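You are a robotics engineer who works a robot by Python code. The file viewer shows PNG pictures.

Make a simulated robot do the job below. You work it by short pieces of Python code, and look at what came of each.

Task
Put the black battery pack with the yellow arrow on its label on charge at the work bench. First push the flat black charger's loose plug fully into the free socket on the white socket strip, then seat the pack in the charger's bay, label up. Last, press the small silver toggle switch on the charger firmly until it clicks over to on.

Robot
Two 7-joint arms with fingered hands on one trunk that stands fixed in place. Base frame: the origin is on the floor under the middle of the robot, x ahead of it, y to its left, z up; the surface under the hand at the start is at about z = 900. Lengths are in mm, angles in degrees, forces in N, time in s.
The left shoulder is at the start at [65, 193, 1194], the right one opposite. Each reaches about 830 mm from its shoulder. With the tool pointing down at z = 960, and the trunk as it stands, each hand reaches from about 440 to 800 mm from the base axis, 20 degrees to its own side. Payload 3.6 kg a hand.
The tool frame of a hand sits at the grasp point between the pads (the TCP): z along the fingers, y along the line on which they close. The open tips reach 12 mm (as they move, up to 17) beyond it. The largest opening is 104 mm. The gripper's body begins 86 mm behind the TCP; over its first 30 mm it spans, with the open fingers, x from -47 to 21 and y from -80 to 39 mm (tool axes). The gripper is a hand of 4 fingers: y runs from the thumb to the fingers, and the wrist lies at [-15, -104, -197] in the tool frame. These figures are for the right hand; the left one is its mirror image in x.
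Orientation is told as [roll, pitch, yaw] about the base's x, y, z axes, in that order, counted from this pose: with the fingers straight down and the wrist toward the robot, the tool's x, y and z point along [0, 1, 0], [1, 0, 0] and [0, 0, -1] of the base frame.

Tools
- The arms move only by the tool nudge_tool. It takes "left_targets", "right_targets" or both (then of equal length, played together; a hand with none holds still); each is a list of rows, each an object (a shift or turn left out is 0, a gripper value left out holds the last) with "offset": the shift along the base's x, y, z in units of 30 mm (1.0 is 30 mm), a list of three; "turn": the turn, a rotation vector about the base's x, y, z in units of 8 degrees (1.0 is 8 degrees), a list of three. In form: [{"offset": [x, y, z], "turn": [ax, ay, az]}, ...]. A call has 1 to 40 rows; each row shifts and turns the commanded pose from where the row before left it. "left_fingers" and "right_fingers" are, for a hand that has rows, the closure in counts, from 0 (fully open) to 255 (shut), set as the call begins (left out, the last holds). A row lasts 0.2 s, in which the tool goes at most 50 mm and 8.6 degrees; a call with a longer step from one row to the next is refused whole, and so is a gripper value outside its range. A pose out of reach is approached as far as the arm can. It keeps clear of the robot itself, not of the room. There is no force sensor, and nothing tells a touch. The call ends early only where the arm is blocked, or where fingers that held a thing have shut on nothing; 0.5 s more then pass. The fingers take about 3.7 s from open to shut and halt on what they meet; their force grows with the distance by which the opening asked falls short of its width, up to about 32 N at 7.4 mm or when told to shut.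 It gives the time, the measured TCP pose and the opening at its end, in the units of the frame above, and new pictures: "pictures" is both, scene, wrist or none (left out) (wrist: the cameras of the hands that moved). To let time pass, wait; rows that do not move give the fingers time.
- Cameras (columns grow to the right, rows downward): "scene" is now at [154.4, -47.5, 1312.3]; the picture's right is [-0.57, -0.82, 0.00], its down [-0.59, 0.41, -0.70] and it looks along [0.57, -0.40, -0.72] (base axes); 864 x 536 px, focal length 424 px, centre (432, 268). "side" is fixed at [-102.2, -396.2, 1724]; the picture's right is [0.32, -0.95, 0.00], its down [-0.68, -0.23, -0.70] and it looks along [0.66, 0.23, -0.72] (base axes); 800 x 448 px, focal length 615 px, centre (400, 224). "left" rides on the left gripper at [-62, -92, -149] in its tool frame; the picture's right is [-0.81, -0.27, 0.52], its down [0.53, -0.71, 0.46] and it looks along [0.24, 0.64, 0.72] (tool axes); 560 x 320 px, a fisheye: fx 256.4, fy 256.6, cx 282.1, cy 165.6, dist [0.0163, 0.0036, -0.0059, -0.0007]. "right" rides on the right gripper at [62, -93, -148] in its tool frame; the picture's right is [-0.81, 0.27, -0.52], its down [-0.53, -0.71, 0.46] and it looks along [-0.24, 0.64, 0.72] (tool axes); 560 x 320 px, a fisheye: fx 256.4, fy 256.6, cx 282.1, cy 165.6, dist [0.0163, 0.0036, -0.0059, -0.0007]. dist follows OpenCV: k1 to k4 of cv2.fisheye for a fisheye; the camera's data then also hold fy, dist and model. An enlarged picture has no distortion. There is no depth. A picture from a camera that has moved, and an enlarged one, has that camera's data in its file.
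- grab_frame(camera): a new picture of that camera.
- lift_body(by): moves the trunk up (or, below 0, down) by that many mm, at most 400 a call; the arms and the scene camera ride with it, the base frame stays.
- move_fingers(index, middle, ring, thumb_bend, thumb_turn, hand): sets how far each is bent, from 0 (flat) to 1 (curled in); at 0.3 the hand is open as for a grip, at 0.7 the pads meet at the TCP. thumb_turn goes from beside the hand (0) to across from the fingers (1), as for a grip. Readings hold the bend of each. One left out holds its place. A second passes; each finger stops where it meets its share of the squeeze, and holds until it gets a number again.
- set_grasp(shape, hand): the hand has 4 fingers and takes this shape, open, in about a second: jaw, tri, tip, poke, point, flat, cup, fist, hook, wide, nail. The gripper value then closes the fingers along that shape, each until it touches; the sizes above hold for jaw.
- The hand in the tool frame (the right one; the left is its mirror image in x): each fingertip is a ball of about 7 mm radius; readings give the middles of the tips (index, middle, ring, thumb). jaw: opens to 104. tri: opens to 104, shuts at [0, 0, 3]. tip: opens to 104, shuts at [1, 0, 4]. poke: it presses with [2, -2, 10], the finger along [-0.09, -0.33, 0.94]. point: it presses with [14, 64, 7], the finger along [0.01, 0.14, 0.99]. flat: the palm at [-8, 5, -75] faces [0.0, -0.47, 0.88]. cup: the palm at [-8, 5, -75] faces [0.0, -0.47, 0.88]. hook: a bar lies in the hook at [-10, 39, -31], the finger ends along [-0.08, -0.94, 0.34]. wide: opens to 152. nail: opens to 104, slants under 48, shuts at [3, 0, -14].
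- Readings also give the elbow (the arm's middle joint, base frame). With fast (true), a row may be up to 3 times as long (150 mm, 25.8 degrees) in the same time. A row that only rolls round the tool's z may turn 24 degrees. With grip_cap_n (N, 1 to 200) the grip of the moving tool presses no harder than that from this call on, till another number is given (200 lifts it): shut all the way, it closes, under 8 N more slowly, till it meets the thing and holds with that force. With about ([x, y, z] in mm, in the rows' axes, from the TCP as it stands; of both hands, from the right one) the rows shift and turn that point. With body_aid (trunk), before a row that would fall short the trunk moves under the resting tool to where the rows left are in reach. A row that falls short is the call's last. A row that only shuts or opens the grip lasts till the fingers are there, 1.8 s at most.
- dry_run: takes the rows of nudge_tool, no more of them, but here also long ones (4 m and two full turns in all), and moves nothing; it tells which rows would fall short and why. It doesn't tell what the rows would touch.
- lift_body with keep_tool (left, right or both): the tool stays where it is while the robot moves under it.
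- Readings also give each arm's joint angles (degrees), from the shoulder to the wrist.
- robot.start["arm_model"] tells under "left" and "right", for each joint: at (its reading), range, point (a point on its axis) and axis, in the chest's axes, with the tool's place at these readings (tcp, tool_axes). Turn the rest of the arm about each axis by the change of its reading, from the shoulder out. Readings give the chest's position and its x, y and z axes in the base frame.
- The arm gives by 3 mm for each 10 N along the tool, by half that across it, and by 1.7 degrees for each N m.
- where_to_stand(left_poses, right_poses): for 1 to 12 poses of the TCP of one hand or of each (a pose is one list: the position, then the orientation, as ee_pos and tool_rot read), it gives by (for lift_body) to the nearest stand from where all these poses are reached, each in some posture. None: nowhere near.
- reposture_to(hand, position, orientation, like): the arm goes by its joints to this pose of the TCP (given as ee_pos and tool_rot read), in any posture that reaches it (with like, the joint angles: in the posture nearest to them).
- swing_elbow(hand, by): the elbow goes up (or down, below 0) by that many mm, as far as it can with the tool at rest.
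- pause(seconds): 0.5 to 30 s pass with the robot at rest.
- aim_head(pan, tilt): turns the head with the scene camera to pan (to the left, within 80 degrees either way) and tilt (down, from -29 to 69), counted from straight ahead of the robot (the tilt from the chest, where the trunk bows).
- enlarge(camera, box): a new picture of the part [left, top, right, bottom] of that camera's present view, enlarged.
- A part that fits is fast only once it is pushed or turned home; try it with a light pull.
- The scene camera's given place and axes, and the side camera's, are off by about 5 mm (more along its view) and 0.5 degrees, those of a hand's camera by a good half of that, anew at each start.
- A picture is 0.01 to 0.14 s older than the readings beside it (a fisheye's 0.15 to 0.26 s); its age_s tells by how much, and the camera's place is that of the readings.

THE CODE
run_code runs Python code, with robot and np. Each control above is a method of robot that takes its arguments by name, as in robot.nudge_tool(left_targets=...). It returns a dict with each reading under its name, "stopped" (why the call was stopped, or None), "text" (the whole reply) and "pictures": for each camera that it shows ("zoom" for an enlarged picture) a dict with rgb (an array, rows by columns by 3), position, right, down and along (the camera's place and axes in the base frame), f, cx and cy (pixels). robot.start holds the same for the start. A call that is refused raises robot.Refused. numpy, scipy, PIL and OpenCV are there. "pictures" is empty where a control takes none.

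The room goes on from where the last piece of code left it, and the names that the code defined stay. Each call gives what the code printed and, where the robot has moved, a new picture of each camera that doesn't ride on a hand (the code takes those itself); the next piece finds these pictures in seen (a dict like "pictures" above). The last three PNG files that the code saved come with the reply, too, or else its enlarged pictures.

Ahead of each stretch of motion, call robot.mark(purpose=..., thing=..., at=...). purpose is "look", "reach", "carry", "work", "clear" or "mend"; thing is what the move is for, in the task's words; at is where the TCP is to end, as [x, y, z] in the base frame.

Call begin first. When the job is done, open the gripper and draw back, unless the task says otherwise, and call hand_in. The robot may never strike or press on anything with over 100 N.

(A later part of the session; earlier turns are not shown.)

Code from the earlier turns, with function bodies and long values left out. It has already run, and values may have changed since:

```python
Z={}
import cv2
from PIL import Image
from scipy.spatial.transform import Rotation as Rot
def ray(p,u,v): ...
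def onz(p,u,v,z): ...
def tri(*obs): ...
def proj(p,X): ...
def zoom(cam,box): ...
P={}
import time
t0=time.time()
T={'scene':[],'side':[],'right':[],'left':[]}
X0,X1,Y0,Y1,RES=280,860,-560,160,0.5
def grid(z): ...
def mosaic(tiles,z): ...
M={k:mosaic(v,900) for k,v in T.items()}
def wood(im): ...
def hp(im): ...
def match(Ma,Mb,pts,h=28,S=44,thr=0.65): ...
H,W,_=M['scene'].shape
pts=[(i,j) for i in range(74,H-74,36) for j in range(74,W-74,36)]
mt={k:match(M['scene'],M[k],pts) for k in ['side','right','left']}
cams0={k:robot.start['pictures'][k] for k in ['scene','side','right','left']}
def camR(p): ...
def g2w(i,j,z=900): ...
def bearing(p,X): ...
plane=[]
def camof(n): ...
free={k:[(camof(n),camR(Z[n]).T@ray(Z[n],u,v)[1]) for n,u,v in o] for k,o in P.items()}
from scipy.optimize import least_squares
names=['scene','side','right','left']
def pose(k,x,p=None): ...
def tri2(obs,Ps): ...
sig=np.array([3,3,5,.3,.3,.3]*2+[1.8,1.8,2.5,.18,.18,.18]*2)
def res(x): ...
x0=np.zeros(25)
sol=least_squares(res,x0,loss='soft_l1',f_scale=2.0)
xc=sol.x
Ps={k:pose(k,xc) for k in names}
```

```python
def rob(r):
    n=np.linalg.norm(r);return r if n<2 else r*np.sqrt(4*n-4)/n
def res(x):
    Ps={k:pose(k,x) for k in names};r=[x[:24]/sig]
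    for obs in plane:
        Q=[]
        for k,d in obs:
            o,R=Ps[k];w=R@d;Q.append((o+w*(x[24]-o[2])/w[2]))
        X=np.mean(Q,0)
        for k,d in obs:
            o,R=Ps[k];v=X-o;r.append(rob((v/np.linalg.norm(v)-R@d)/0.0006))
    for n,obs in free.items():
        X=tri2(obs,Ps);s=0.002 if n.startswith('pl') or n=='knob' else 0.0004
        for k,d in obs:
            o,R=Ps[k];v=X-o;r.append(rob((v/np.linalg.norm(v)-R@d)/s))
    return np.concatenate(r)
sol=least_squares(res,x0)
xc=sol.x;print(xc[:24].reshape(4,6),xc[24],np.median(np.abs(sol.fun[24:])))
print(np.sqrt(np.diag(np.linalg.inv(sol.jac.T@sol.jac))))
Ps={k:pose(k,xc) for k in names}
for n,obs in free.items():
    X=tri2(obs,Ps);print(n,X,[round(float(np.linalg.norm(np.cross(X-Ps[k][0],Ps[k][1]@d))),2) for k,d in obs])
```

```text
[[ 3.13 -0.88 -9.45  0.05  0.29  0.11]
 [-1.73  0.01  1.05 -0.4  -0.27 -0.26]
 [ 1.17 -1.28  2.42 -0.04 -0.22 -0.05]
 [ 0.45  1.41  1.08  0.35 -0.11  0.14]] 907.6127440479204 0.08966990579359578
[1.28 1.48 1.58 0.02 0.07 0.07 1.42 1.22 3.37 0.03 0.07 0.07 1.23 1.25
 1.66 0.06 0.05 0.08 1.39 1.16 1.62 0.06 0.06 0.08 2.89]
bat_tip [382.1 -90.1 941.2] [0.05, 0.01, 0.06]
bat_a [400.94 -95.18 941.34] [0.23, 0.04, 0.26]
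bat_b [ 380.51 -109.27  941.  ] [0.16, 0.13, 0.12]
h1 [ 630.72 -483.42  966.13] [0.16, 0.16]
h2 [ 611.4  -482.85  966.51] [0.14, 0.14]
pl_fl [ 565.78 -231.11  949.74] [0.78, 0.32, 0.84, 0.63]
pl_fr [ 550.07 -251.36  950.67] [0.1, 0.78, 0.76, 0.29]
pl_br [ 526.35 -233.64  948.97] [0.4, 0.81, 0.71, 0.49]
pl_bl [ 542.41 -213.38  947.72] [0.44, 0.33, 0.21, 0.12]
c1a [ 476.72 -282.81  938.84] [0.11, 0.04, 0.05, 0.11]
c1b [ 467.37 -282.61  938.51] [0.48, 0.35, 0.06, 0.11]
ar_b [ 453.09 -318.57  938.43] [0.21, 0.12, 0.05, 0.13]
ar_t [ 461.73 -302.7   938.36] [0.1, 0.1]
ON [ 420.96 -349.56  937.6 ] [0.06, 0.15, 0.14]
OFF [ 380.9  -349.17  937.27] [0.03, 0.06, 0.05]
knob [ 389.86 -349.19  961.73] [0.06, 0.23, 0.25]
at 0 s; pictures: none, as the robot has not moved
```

```python
from scipy.spatial import ConvexHull
from scipy.ndimage import map_coordinates
def fix(p,k,x=None):
    o,R=pose(k,xc if x is None else x,p);q=dict(p);q.update(position=o,right=R[:,0],down=R[:,1],along=R[:,2]);return q
def Rypr(y,p,r): return Rot.from_euler('xyz',[r,p,y],degrees=True).as_matrix()
def raysdf(o,D,c,R,h,r):
    oo=(o-c)@R;DD=D@R;t0=-(DD@oo);lo=t0-90;hi=t0+90
    def f(t):
        q=np.abs(oo+DD*t[:,None])-(h-r)
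        return np.linalg.norm(np.maximum(q,0),axis=1)+np.minimum(q.max(1),0)-r
    for _ in range(45):
        a=lo+(hi-lo)*.382;b=lo+(hi-lo)*.618;s=f(a)<f(b);hi=np.where(s,b,hi);lo=np.where(s,lo,a)
    return f((lo+hi)/2)
_s=np.random.RandomState(0).randn(1500,3);_s/=np.linalg.norm(_s,axis=1)[:,None]
def hull(p,c,R,h,r):
    V=(np.sign(_s)*(h-r)+_s*r)@R.T+c;uv=proj(p,V);return uv[ConvexHull(uv).vertices]
def resample(Hh,step):
    Hh=np.vstack([Hh,Hh[:1]]);s=np.r_[0,np.cumsum(np.linalg.norm(np.diff(Hh,axis=0),axis=1))]
    t=np.arange(0,s[-1],step);Q=np.stack([np.interp(t,s,Hh[:,0]),np.interp(t,s,Hh[:,1])],1)
    Tn=np.roll(Q,-1,0)-np.roll(Q,1,0);N=np.stack([Tn[:,1],-Tn[:,0]],1);N/=np.linalg.norm(N,axis=1)[:,None]
    if ((Q-Q.mean(0))*N).sum()<0:N=-N
    return Q,N
def edges(p,Hh,S=10,step=6,minc=28,maxin=75,excl=()):
    g=cv2.GaussianBlur(p['rgb'][...,0].astype(np.float32),(0,0),0.8)
    Q,N=resample(Hh,step);out=[];ts=np.arange(-S-3,S+3.01,0.25)
    for q,n in zip(Q,N):
        if any(l<=q[0]<=r_ and t<=q[1]<=b for l,t,r_,b in excl):continue
        if not(S<q[0]<g.shape[1]-S and S<q[1]<g.shape[0]-S):continue
        L=q+ts[:,None]*n;v=map_coordinates(g,[L[:,1]-.5,L[:,0]-.5],order=1)
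        d=np.zeros_like(v);d[12:-12]=(v[16:-8]-v[8:-16]);i=d.argmax()
        if i<=12 or i>=len(v)-13:continue
        if v[i+12]-v[i-12]<minc or v[i-12]>maxin:continue
        out.append(L[i])
    return np.array(out).reshape(-1,2)
def rays(p,E):
    D=p['along']+((E[:,0]-p['cx'])/p['f'])[:,None]*p['right']+((E[:,1]-p['cy'])/p['f'])[:,None]*p['down']
    return D/np.linalg.norm(D,axis=1)[:,None]
def fitbox(views,q0,freeidx,Ss=(14,7,4),**kw):
    q=np.array(q0,float);freeidx=list(freeidx)
    for S in Ss:
        Es=[edges(p,hull(p,q[:3],Rypr(*q[3:6]),q[6:9],q[9]),S=S,excl=ex,**kw) for p,ex in views]
        Ds=[rays(p,E) for (p,ex),E in zip(views,Es)]
        def f(y):
            w=q.copy();w[freeidx]=y
            return np.concatenate([raysdf(p['position'],D,w[:3],Rypr(*w[3:6]),w[6:9],w[9]) for (p,ex),D in zip(views,Ds) if len(D)])
        s=least_squares(f,q[freeidx],loss='cauchy',f_scale=0.25,diff_step=None,jac=lambda y:np.stack([(f(y+1e-3*e)-f(y-1e-3*e))/2e-3 for e in np.eye(len(y))],1),max_nfev=25)
        q[freeidx]=s.x
    print('fit',q,'med',np.median(np.abs(s.fun)).round(3),[len(E) for E in Es])
    return q,Es
def draw(p,q=None,E=None,lines=(),pts3=(),size=560,crop=None):
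    im=p['rgb'].copy()
    if q is not None:
        cv2.polylines(im,[np.round((hull(p,q[:3],Rypr(*q[3:6]),q[6:9],q[9])-.5)*16).astype(np.int32)],True,(0,255,0),1,cv2.LINE_AA,4)
    if E is not None:
        for e in E: cv2.circle(im,(int(e[0]),int(e[1])),1,(255,0,0),-1)
    for L in lines:
        cv2.polylines(im,[np.round((proj(p,np.array(L))-.5)*16).astype(np.int32)],False,(0,255,255),1,cv2.LINE_AA,4)
    for X in pts3:
        u=proj(p,X)[0];cv2.circle(im,(int(u[0]),int(u[1])),2,(255,0,255),-1)
    return im
def sheet(ims,name,cols=2):
    h=max(i.shape[0] for i in ims);w=max(i.shape[1] for i in ims);rows=(len(ims)+cols-1)//cols
    S=np.zeros((rows*h,cols*w,3),np.uint8)
    for n,i in enumerate(ims): S[n//cols*h:n//cols*h+i.shape[0],n%cols*w:n%cols*w+i.shape[1]]=i
    Image.fromarray(S).save(name)
pv=[(fix(Z['plug_sc'],'scene'),[(290,330,410,460)]),(fix(Z['plug_si'],'side'),[(200,205,305,300)]),(fix(Z['plug_r'],'right'),[(150,262,230,330)]),(fix(Z['plug_l'],'left'),[(208,350,315,450)])]
qp,Es=fitbox(pv,[546,-232.4,938,-37,0,0,18,16,12,4],range(10))
def pinlines(q,L=18):
    R=Rypr(*q[3:6]);return [[q[:3]+R@[0,s*9.5,-q[8]],q[:3]+R@[0,s*9.5,-q[8]-L]] for s in(-1,1)]
sheet([draw(p,qp,E,lines=pinlines(qp)) for (p,_),E in zip(pv,Es)],'p.png')
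bv=[(fix(Z['bat_sc'],'scene'),[(190,420,340,510)]),(fix(Z['bat_si'],'side'),[]),(fix(Z['bat_l'],'left'),[])]
qb,Es=fitbox(bv,[406,-124,924.5,125,0,0,45,23,16.5,3],range(10),Ss=(25,14,7,4))
sheet([draw(p,qb,E) for (p,_),E in zip(bv,Es)],'b.png')
```

```text
fit [ 547.12 -233.3   938.26  -37.44   -3.85   -0.22   19.64   17.62   11.71
    5.89] med 0.067 [97, 113, 81, 103]
fit [ 407.62 -126.61  922.74  124.9     0.1     0.31   49.24   24.56   18.26
    4.81] med 0.064 [149, 209, 189]
at 0 s; pictures: p.png, b.png
```

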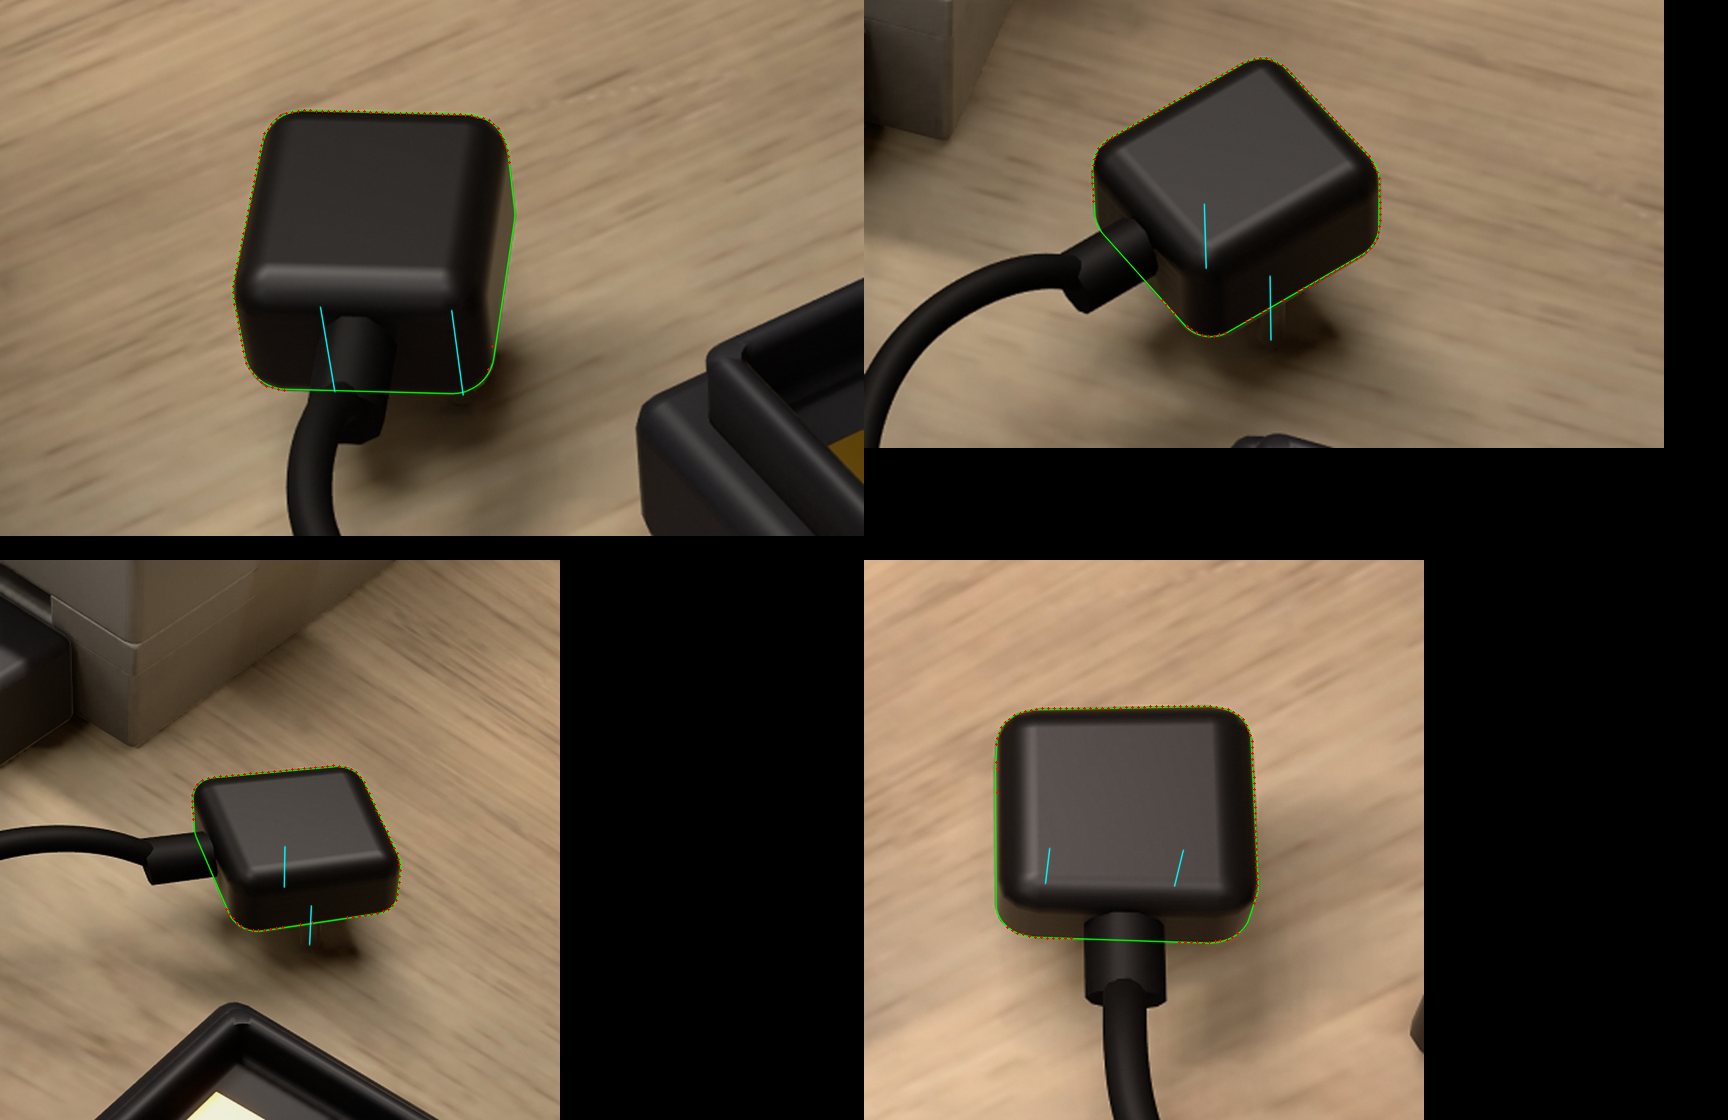

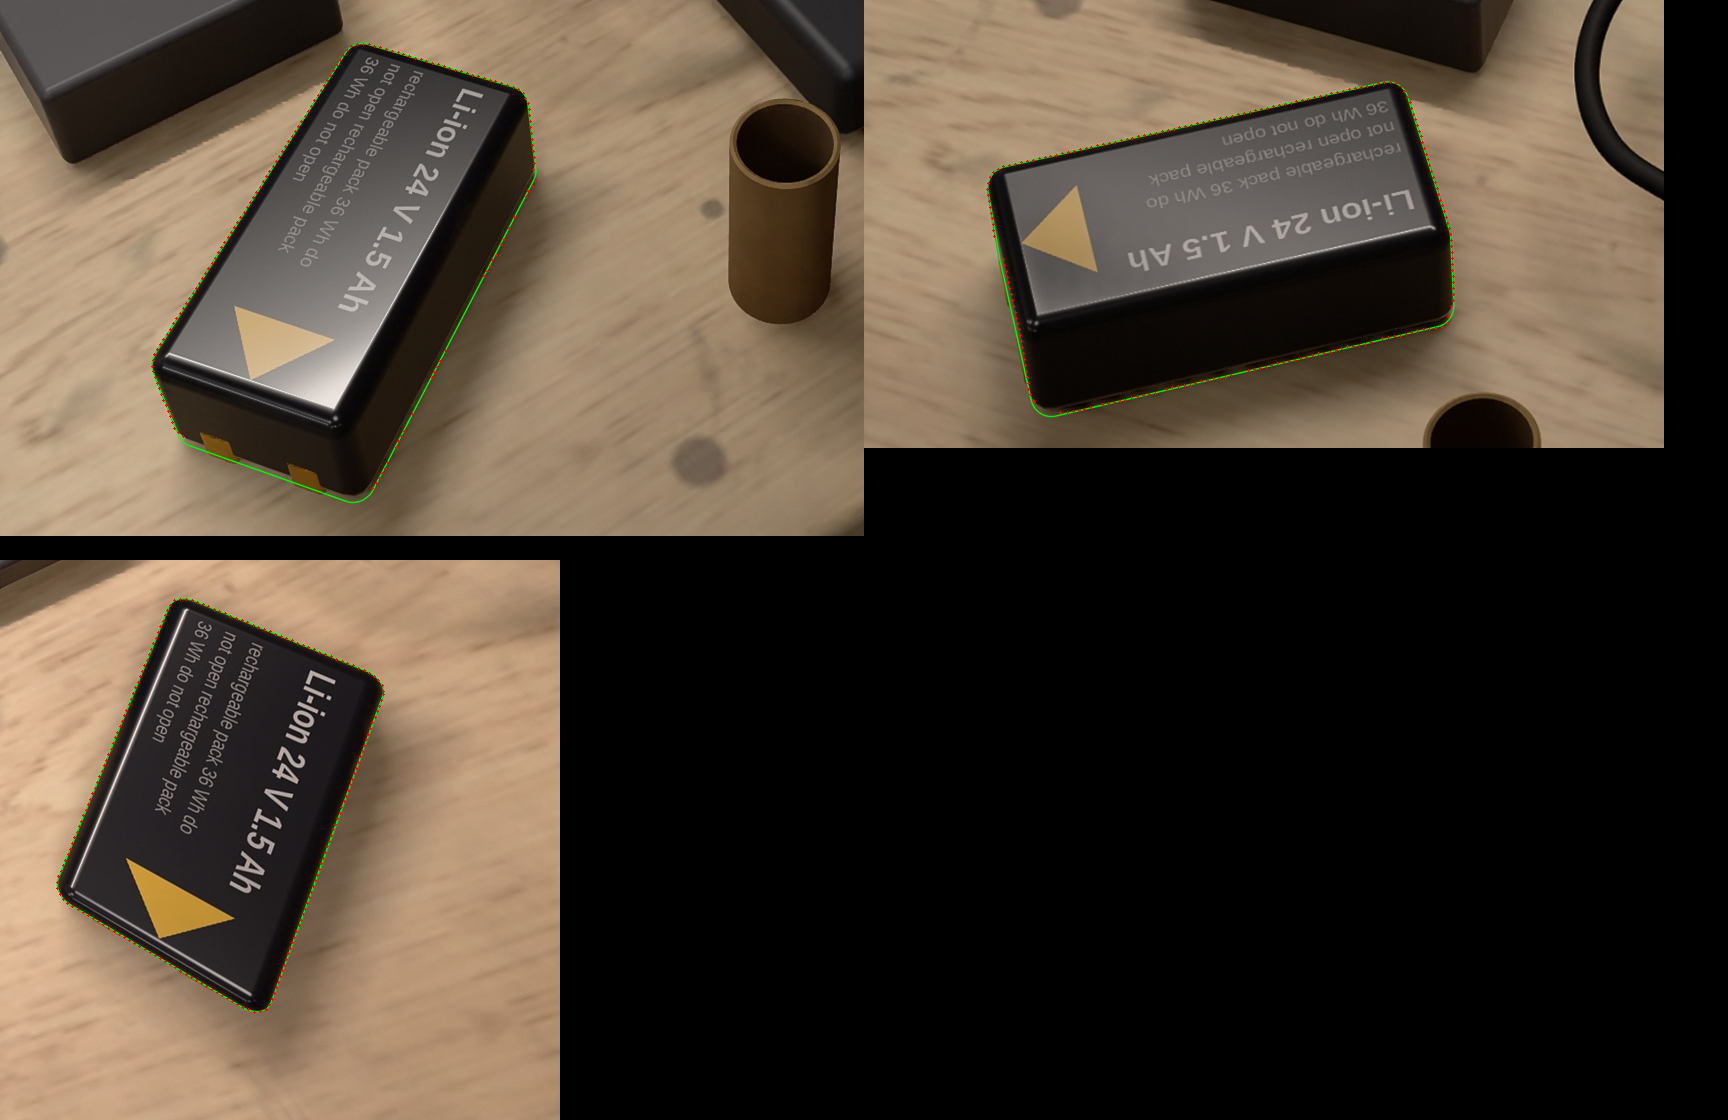

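```python
sol=least_squares(lambda x:np.r_[res(x),(x[24]-900)/0.7],xc)
xc=sol.x;print(xc[:24].reshape(4,6),xc[24])
Ps={k:pose(k,xc) for k in names}
W3={n:tri2(obs,Ps) for n,obs in free.items()}
for n in W3:print(n,W3[n])
pv=[(fix(Z['plug_sc'],'scene'),[(290,330,410,460)]),(fix(Z['plug_si'],'side'),[(200,205,305,300)]),(fix(Z['plug_r'],'right'),[(150,262,230,330)]),(fix(Z['plug_l'],'left'),[(208,350,315,450)])]
c=np.mean([W3[k] for k in W3 if k.startswith('pl')],0)+[1,-1,-11]
qp,Es=fitbox(pv,np.r_[c,qp[3:]],range(10))
C={k:fix(cams0[k],k) for k in names}
def vline(*obs):
    A=np.zeros((2,2));b=np.zeros(2)
    for p,u,v in obs:
        o,d=ray(p,u,v);d=d[:2]/np.linalg.norm(d[:2]);Mm=np.eye(2)-np.outer(d,d);A+=Mm;b+=Mm@o[:2]
    return np.linalg.solve(A,b)
print('wall corner',vline((C['scene'],428,30),(C['right'],800/2,108/2),(C['side'],715,60)))
print('printer corner low',onz(fix(Z['plug_r'],'right'),135,186,900))
print('printer top corner',tri((C['scene'],321,212),(C['right'],270/2,128/2),(C['left'],851/2,326/2),(C['side'],408,223)))
print('lever',tri((C['scene'],304,179),(C['right'],327/2,90/2),(C['left'],813/2,261/2),(C['side'],424,197)))
print('pipe top',tri((C['scene'],445.5,325),(C['right'],107/2,376/2),(C['side'],384,343.5)))
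print('strip corner',onz(fix(Z['b'],'scene'),492,516,900),onz(fix(Z['b'],'scene'),674,434,900))
print('cord anchor z915',onz(fix(Z['ch_l'],'left'),132,152,915))
print('cord apex',tri((fix(Z['ch_sc'],'scene'),452,50),(fix(Z['ch_si'],'side'),598,93),(fix(Z['ch_r2'],'right'),538,196)))
print('drawers corner',tri((C['scene'],352,33),(C['left'],828/2,10/2),(C['side'],549,116)))
def rows(dp,rv,n=1): return [{'offset':list(np.array(dp,float)/30/n),'turn':list(np.array(rv,float)/8/n)} for _ in range(n)]
r=robot.dry_run(right_targets=rows([151,192,-120],[0,0,52.6])+rows([0,0,-72],[0,0,0])+rows([0,0,80],[0,0,0])+rows([76,-255,0],[0,0,-52.6])+rows([0,0,-45],[0,0,0])+rows([0,0,70],[0,0,0])+rows([-217,363,-20],[0,0,35])+rows([0,0,-90],[0,0,0])+rows([0,0,70],[0,0,0])+rows([55,-185,0],[0,0,-35])+rows([0,0,-45],[0,0,0]))
print(r['text'])
```

```text
[[ 2.07  2.05 -9.29  0.05  0.29  0.12]
 [-0.96  1.35 -4.14 -0.4  -0.26 -0.26]
 [ 1.56  0.27  5.38 -0.04 -0.22 -0.05]
 [-0.61  1.59  3.84  0.35 -0.11  0.14]] 900.4224021784878
bat_tip [383.94 -88.62 934.43]
bat_a [403.01 -93.76 934.57]
bat_b [ 382.33 -108.03  934.22]
h1 [ 635.59 -486.75  959.65]
h2 [ 616.03 -486.16  960.04]
pl_fl [ 569.86 -231.35  943.07]
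pl_fr [ 553.96 -251.85  944.02]
pl_br [ 529.95 -233.91  942.29]
pl_bl [ 546.21 -213.41  941.02]
c1a [ 479.71 -283.68  932.04]
c1b [ 470.25 -283.48  931.7 ]
ar_b [ 455.79 -319.88  931.62]
ar_t [ 464.54 -303.82  931.55]
ON [ 423.27 -351.24  930.78]
OFF [ 382.72 -350.85  930.45]
knob [ 391.79 -350.87  955.21]
fit [ 550.97 -233.57  931.45  -37.43   -3.87   -0.21   19.88   17.84   11.85
    5.97] med 0.069 [97, 111, 81, 104]
wall corner [ 941.06 -593.44]
printer corner low [ 573.32 -174.37  900.  ]
printer top corner (array([ 573.84, -174.32,  983.29]), [1.2, 1.1, 0.7, 1.9])
lever (array([ 638.68, -182.19,  992.05]), [0.3, 0.8, 1.3, 2.4])
pipe top (array([ 356.51, -210.51,  956.63]), [0.3, 0.3, 0.4])
strip corner [ 569.17 -439.39  900.  ] [ 569.82 -539.58  900.  ]
cord anchor z915 [ 509.32 -309.75  915.  ]
cord apex (array([ 501.84, -369.81,  940.77]), [0.3, 0.8, 0.9])
drawers corner (array([ 789.62, -351.27, 1101.41]), [3.1, 1.3, 3.1])
every row is in reach
right fingertips at the last pose, as now bent (base frame): [[520.0, -304.0, 955.0], [521.0, -321.0, 954.0], [521.0, -338.0, 958.0], [403.0, -310.0, 956.0]]
at 0 s; pictures: scene, side
```

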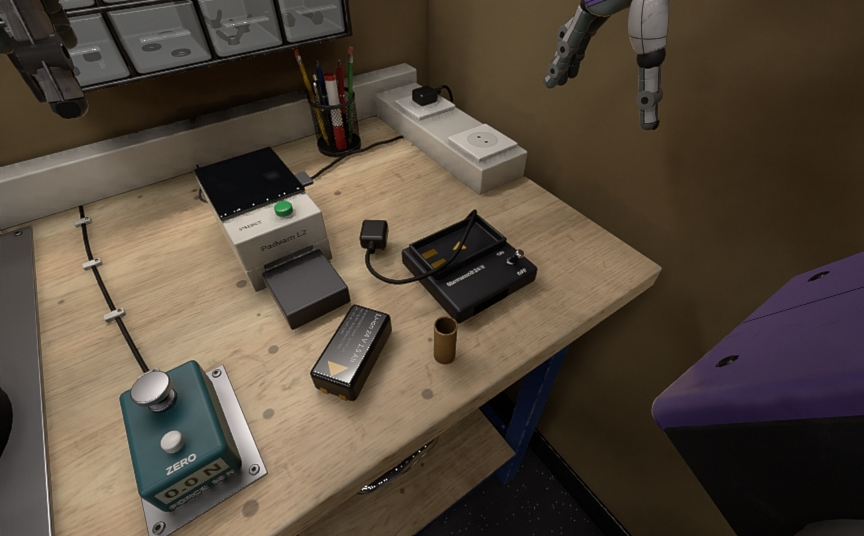

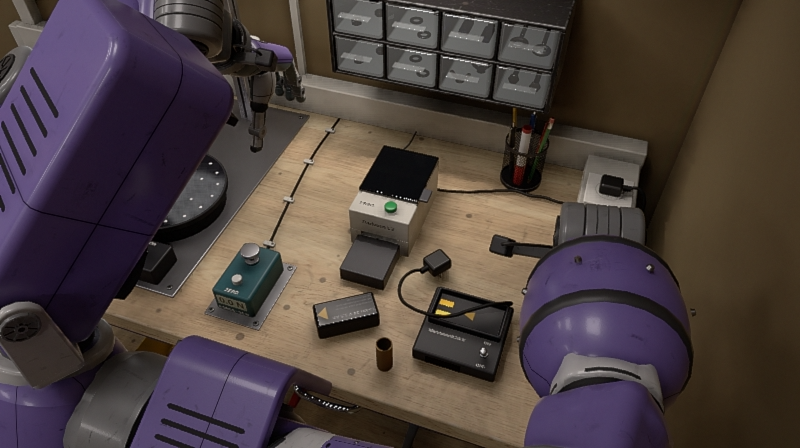

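```python
R_home=np.array([[0,1,0],[1,0,0],[0,0,-1.]]).T
def Rof(rpy): return Rot.from_euler('xyz',rpy,degrees=True)
def toolR(rpy): return Rof(rpy).as_matrix()@R_home
cmd={'right':[np.array(robot.start['right_ee_pos'],float),Rof(robot.start['right_tool_rot'])],'left':[np.array(robot.start['left_ee_pos'],float),Rof(robot.start['left_tool_rot'])]}
last={}
def show(r,h='right'):
    global last;last=r
    print('stopped',r['stopped'],'t',r['time_s'])
    for k in ['ee_pos','tool_rot','grip_width','bend','fingertips','joint angles','elbow']:
        print(' ',k,np.array(r.get(h+'_'+k)).tolist())
    print('  chest',r.get('chest position'),' cmd',cmd[h][0],cmd[h][1].as_euler('xyz',degrees=True))
def path(h,wps,rpy=None,v=32,w=6.5,rad=40,rspan=(0,1),nmin=2):
    p0,R0_=cmd[h];Pts=[p0]+[np.array(p,float) for p in wps]
    Q=[Pts[0]]
    for a,b,c in zip(Pts,Pts[1:],Pts[2:]):
        la,lc=np.linalg.norm(a-b),np.linalg.norm(c-b)
        A=b+(a-b)/la*min(rad,la*.5);B=b+(c-b)/lc*min(rad,lc*.5)
        Q+=[(1-t)**2*A+2*t*(1-t)*b+t*t*B for t in np.linspace(0,1,15)]
    Q.append(Pts[-1]);Q=np.array(Q);s=np.r_[0,np.cumsum(np.linalg.norm(np.diff(Q,axis=0),axis=1)+1e-9)]
    R1=R0_ if rpy is None else (rpy if isinstance(rpy,Rot) else Rof(rpy));rv=np.degrees((R1*R0_.inv()).as_rotvec())
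    n=nmin
    while True:
        t=(np.arange(n)+.5)/n;sp=np.minimum(1,np.minimum(t,1-t)/0.25);u=np.r_[0,np.cumsum(sp)]/sp.sum()
        X=np.stack([np.interp(u*s[-1],s,Q[:,i]) for i in range(3)],1);ur=np.clip((u-rspan[0])/(rspan[1]-rspan[0]),0,1)
        if np.diff(u).max()*s[-1]<=v and np.diff(ur).max()*np.linalg.norm(rv)<=w:break
        n+=1
    return [{'offset':(d/30).tolist(),'turn':(rv*a/8).tolist()} for d,a in zip(np.diff(X,axis=0),np.diff(ur))],Pts[-1],R1
def go(wps,rpy=None,h='right',fingers=None,cap=None,dry=False,hold=0,**kw):
    rw,p1,R1=path(h,wps,rpy,**kw);rw+=[{'offset':[0,0,0]}]*hold
    a={h+'_targets':rw}
    if dry: print(len(rw),robot.dry_run(**a)['text']);return
    if fingers is not None:a[h+'_fingers']=fingers
    if cap is not None:a['grip_cap_n']=cap
    r=robot.nudge_tool(**a);cmd[h]=[p1,R1];show(r,h)
    if r['stopped']:print(r['text'])
    return r
Rplug=Rypr(*qp[3:6])
Rg=Rot.from_matrix(Rypr(qp[3],qp[4],0))*Rot.from_euler('z',90,degrees=True)
print(Rg.as_euler('xyz',degrees=True))
robot.mark(purpose='reach',thing="the charger's loose plug",at=[549.5,-232.5,937])
show(robot.set_grasp(shape='tri',hand='right'))
r=go([[530,-256,1070],[546,-233,1012]],Rg,fingers=120)
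```

```text
[-3.87  0.   52.57]
stopped None t 0.9
  ee_pos [397.8, -425.3, 1129.5]
  tool_rot [0.1, 0.0, 0.0]
  grip_width 102.4
  bend [0.31, 0.3, 0.92, 0.3, 0.97]
  fingertips [[7.9, 58.6, 3.1], [-8.4, 58.6, 4.3], [-25.5, -7.1, -49.9], [0.4, -59.1, 2.3]]
  joint angles [51.0, 129.7, -28.0, 117.5, 118.5, -40.2, 7.9]
  elbow [6.8, -443.0, 1375.0]
  chest [46.9, -0.2, 1202.5]  cmd [ 397.9 -425.2 1129.4] [0.1 0.  0. ]
stopped None t 3.8
  ee_pos [545.9, -232.4, 1012.1]
  tool_rot [-3.9, -0.2, 52.4]
  grip_width 53.5
  bend [0.49, 0.49, 0.95, 0.5, 1.0]
  fingertips [[9.2, 33.8, 3.8], [-9.4, 35.6, 4.1], [-25.0, -7.6, -55.5], [0.3, -34.7, 2.3]]
  joint angles [-24.3, 127.3, 36.2, 98.4, 129.8, -33.6, -35.5]
  elbow [236.5, -430.7, 1304.2]
  chest [46.7, -0.2, 1202.9]  cmd [ 546. -233. 1012.] [-3.87  0.   52.57]
at 4 s; pictures: scene, side
```

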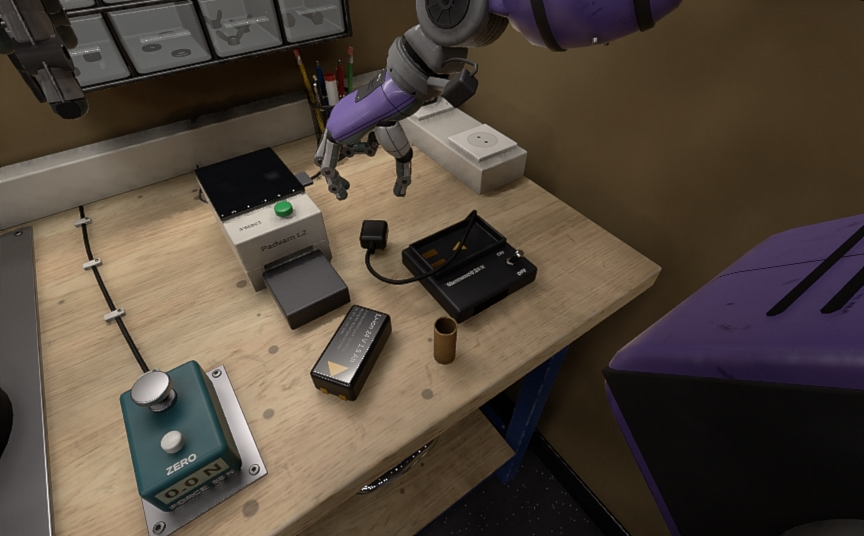

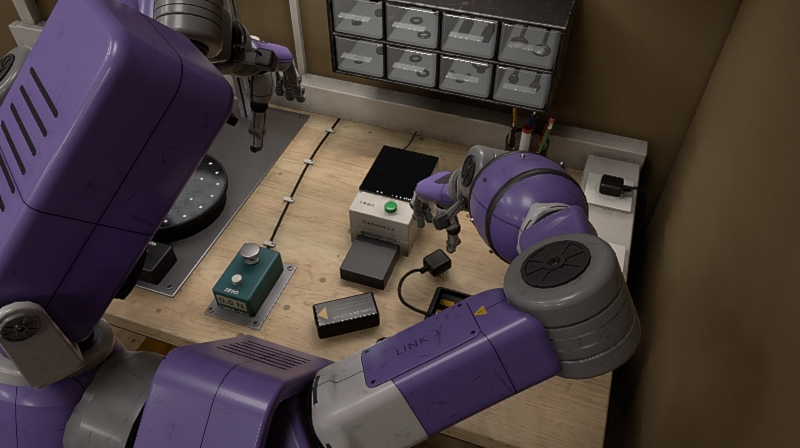

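```python
def look(cam,X,half):
    p=fix(robot.grab_frame(camera=cam)['pictures'][cam],cam)
    X=np.array(X,float);u=proj(p,X)[0];h,w,_=p['rgb'].shape
    s=half*p['f']/np.linalg.norm(X-p['position']);sx=s*(w/h if cam in('scene','side') else 1)
    return fix(zoom(cam,[max(0,u[0]-sx),max(0,u[1]-s),min(w,u[0]+sx),min(h,u[1]+s)]),cam)
def tips(r,h='right'): return np.array(r[h+'_ee_pos'])+np.array(r[h+'_fingertips'])@toolR(r[h+'_tool_rot']).T
def balls(p,im,Xs,rad=7):
    for X in Xs:
        uv=proj(p,X+_s*rad);cv2.polylines(im,[np.round((uv[ConvexHull(uv).vertices]-.5)*16).astype(np.int32)],True,(255,255,0),1,cv2.LINE_AA,4)
    return im
V={k:look(k,[548,-233,985],75) for k in names}
sheet([balls(p,draw(p,qp),tips(last)) for p in V.values()],'v.png')
R1=robot.grab_frame(camera='right')['pictures']['right']
Image.fromarray(R1['rgb']).resize((1120,640),Image.LANCZOS).save('r.png')
```

```text
at 4 s; pictures: v.png, r.png
```

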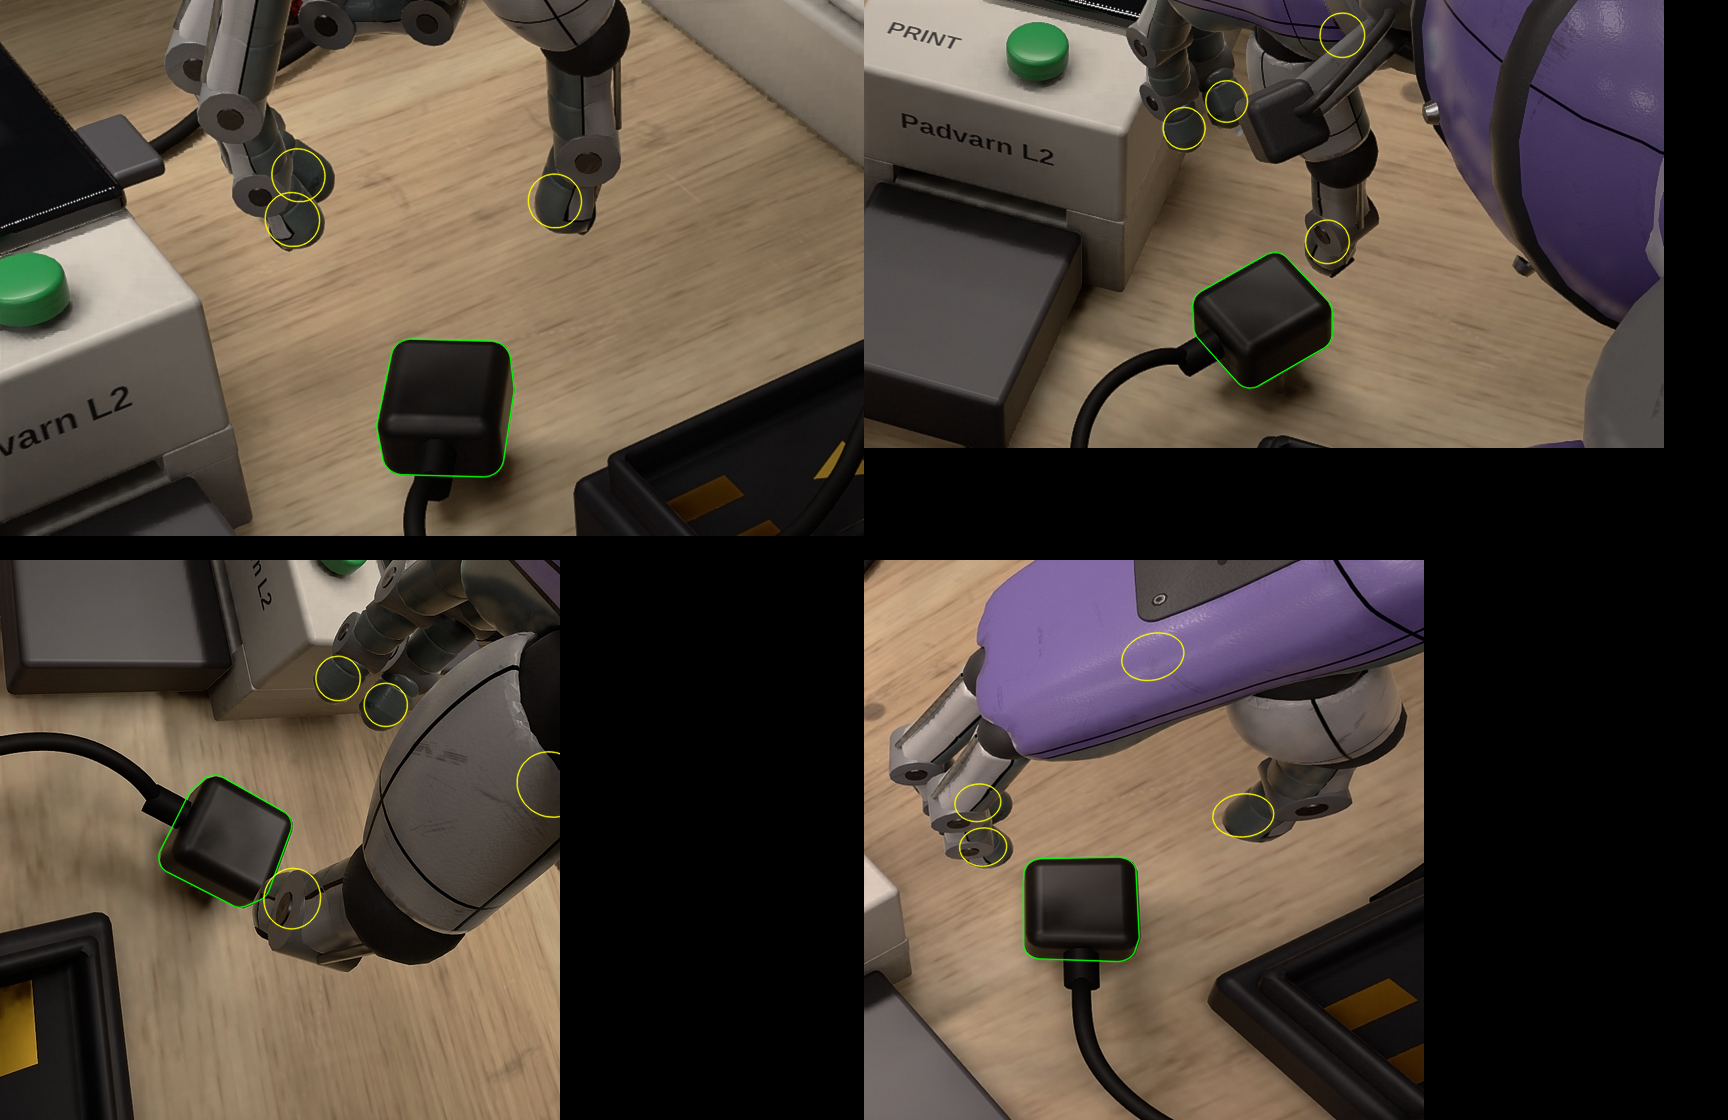

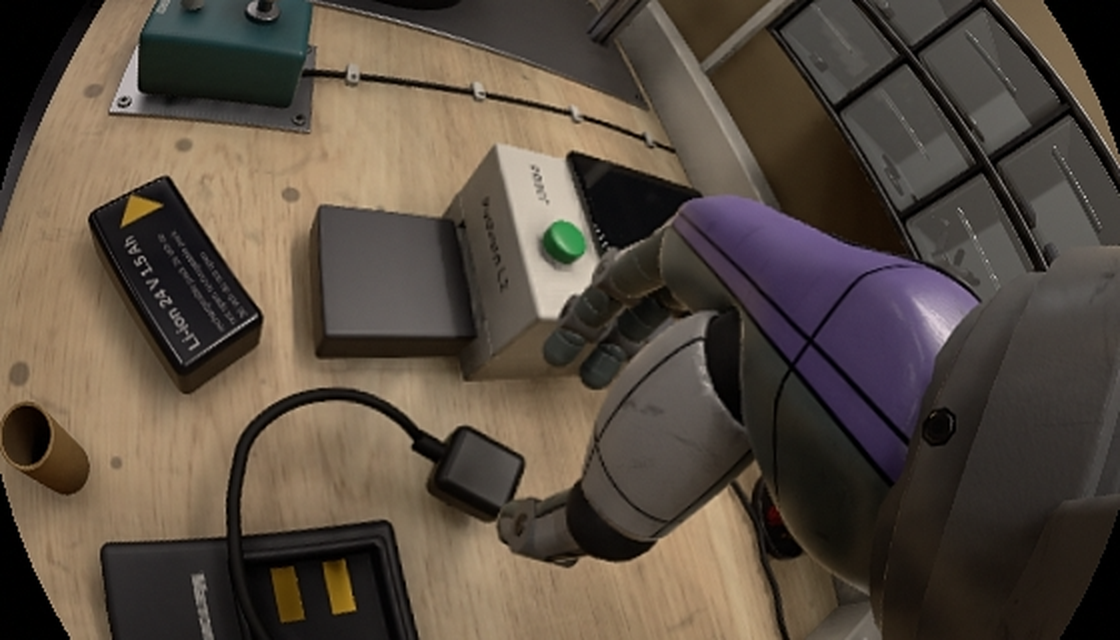

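```python
Tg=Rg.as_matrix()@R_home
pg=qp[:3]-5.0*Tg[:,2]+0.7*Tg[:,1]
print(pg)
r=go([pg],Rg,fingers=130,v=18)
if not r['stopped']:
    r=robot.nudge_tool(right_targets=[{'offset':[0,0,0]}],right_fingers=255);show(r)
V={k:look(k,qp[:3]+[0,0,5],45) for k in names}
sheet([balls(p,draw(p,qp),tips(last)) for p in V.values()],'v.png')
```

```text
[ 551.13 -232.81  936.44]
stopped None t 5.5
  ee_pos [550.9, -232.2, 937.5]
  tool_rot [-3.9, -0.2, 52.4]
  grip_width 50.3
  bend [0.5, 0.51, 0.95, 0.5, 1.0]
  fingertips [[8.7, 32.5, 3.9], [-10.0, 32.2, 3.9], [-24.2, -7.8, -54.3], [-0.6, -33.0, 3.6]]
  joint angles [-36.0, 128.3, 37.6, 95.9, 128.1, -25.3, -38.7]
  elbow [258.6, -425.1, 1273.4]
  chest [46.8, -0.2, 1202.9]  cmd [ 551.13 -232.81  936.44] [-3.87  0.   52.57]
stopped None t 7.2
  ee_pos [550.8, -232.3, 937.4]
  tool_rot [-4.0, -0.1, 52.3]
  grip_width 24.4
  bend [0.6, 0.6, 0.99, 0.57, 1.0]
  fingertips [[9.6, 20.1, 4.0], [-8.7, 21.1, 3.9], [-24.9, -7.4, -62.1], [-0.2, -24.2, 2.4]]
  joint angles [-36.0, 128.3, 37.6, 95.9, 128.1, -25.3, -38.7]
  elbow [258.6, -425.1, 1273.4]
  chest [46.9, -0.2, 1202.9]  cmd [ 551.13 -232.81  936.44] [-3.87  0.   52.57]
at 7 s; pictures: scene, side, v.png
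```

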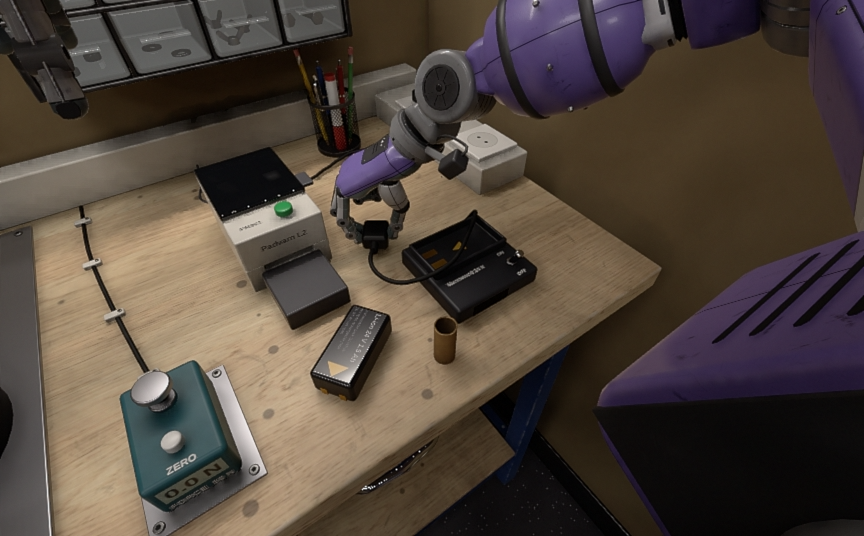

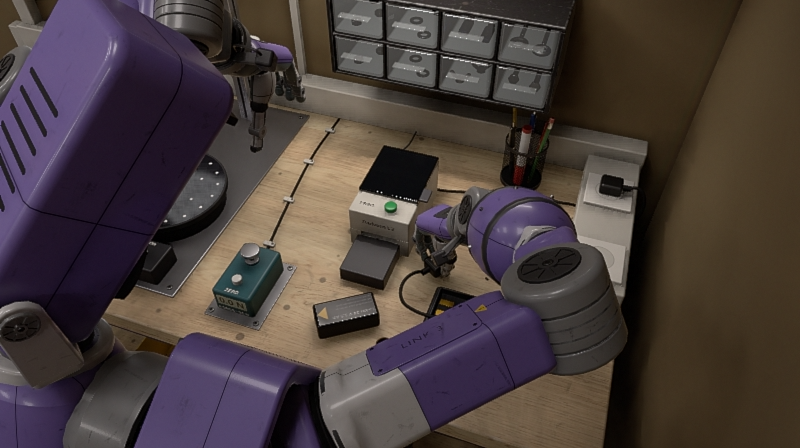

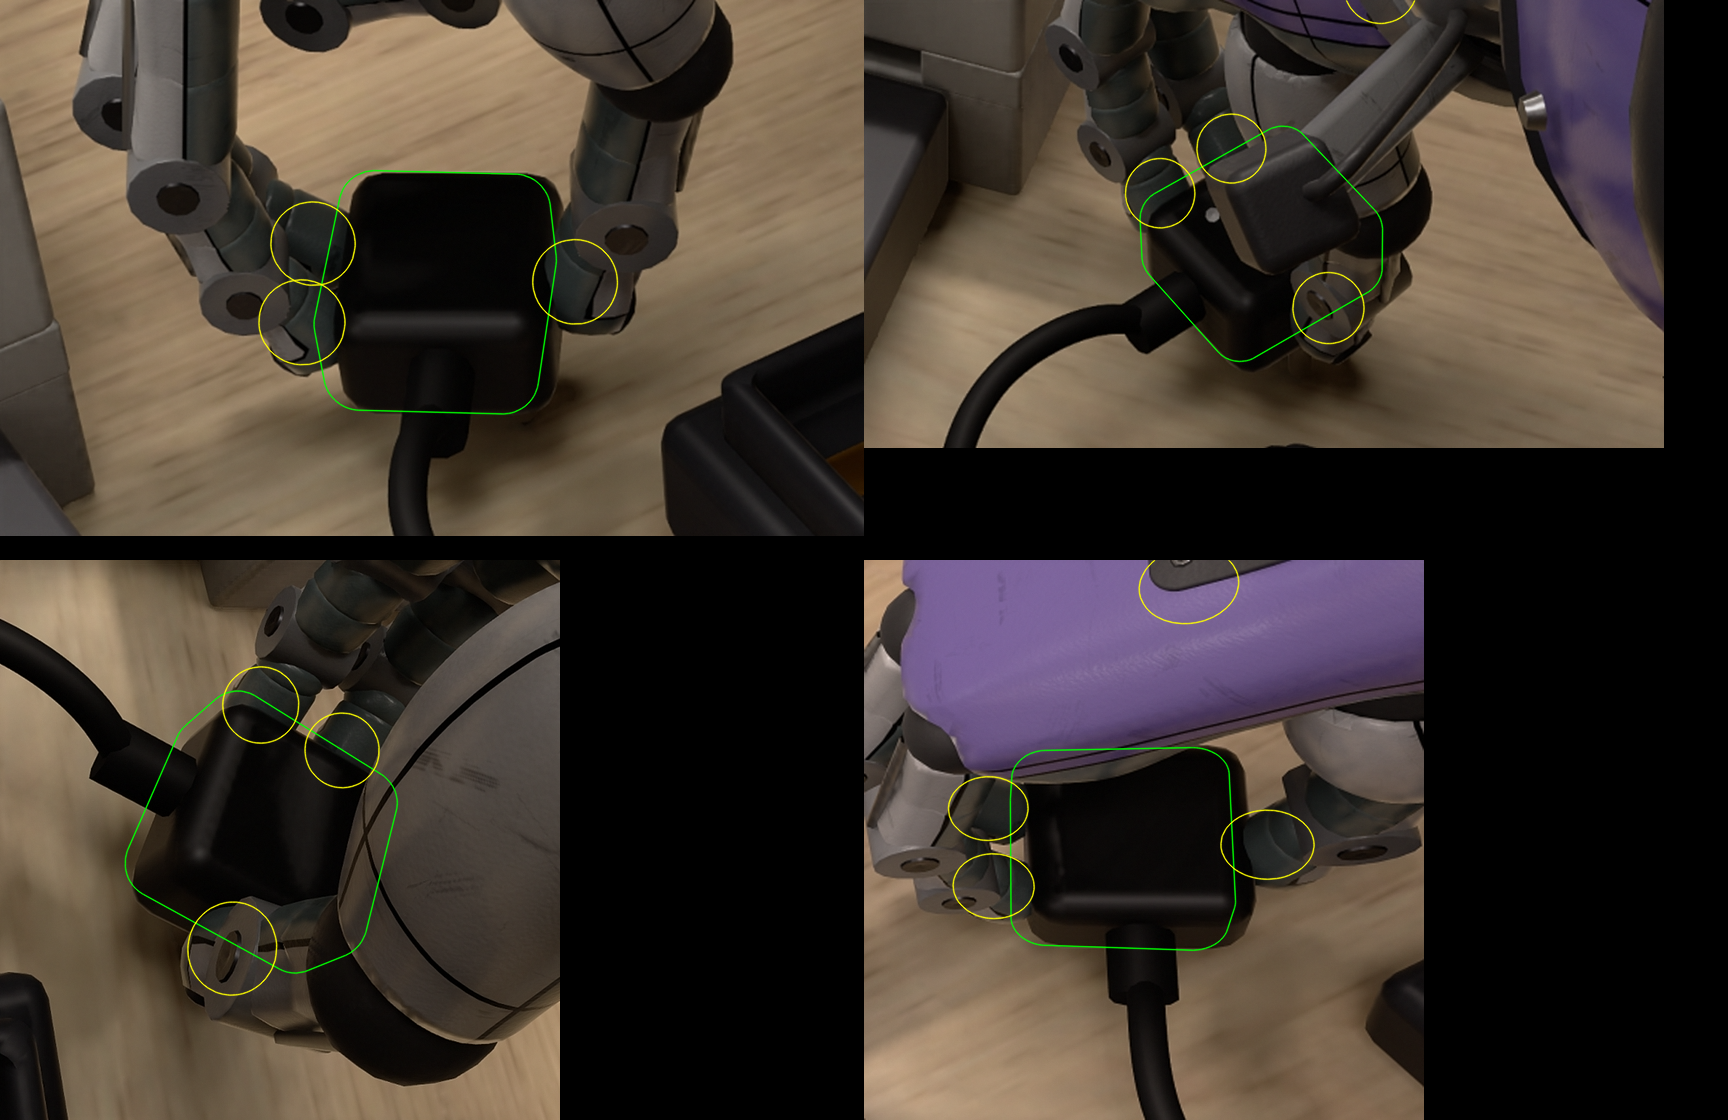

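```python
robot.mark(purpose='carry',thing="the charger's loose plug",at=[627,-486,1008])
r=go([[556,-240,1030],[670,-360,1035]],[0,0,22],v=24,rad=60,rspan=(0.15,1))
V={k:look(k,[560,-320,970],130) for k in names}
sheet([p['rgb'] for p in V.values()],'v.png')
```

```text
stopped None t 10.5
  ee_pos [670.3, -360.7, 1035.0]
  tool_rot [-0.3, 0.0, 22.3]
  grip_width 24.3
  bend [0.59, 0.6, 1.0, 0.57, 1.0]
  fingertips [[7.2, 21.6, 3.7], [-9.7, 19.9, 5.1], [-25.7, -4.3, -65.3], [0.6, -24.4, 3.0]]
  joint angles [-40.6, 135.8, 47.2, 54.7, 135.7, -45.8, -28.9]
  elbow [294.6, -394.6, 1272.8]
  chest [46.7, 0.1, 1202.5]  cmd [ 670. -360. 1035.] [ 0.  0. 22.]
at 10 s; pictures: scene, side, v.png
```

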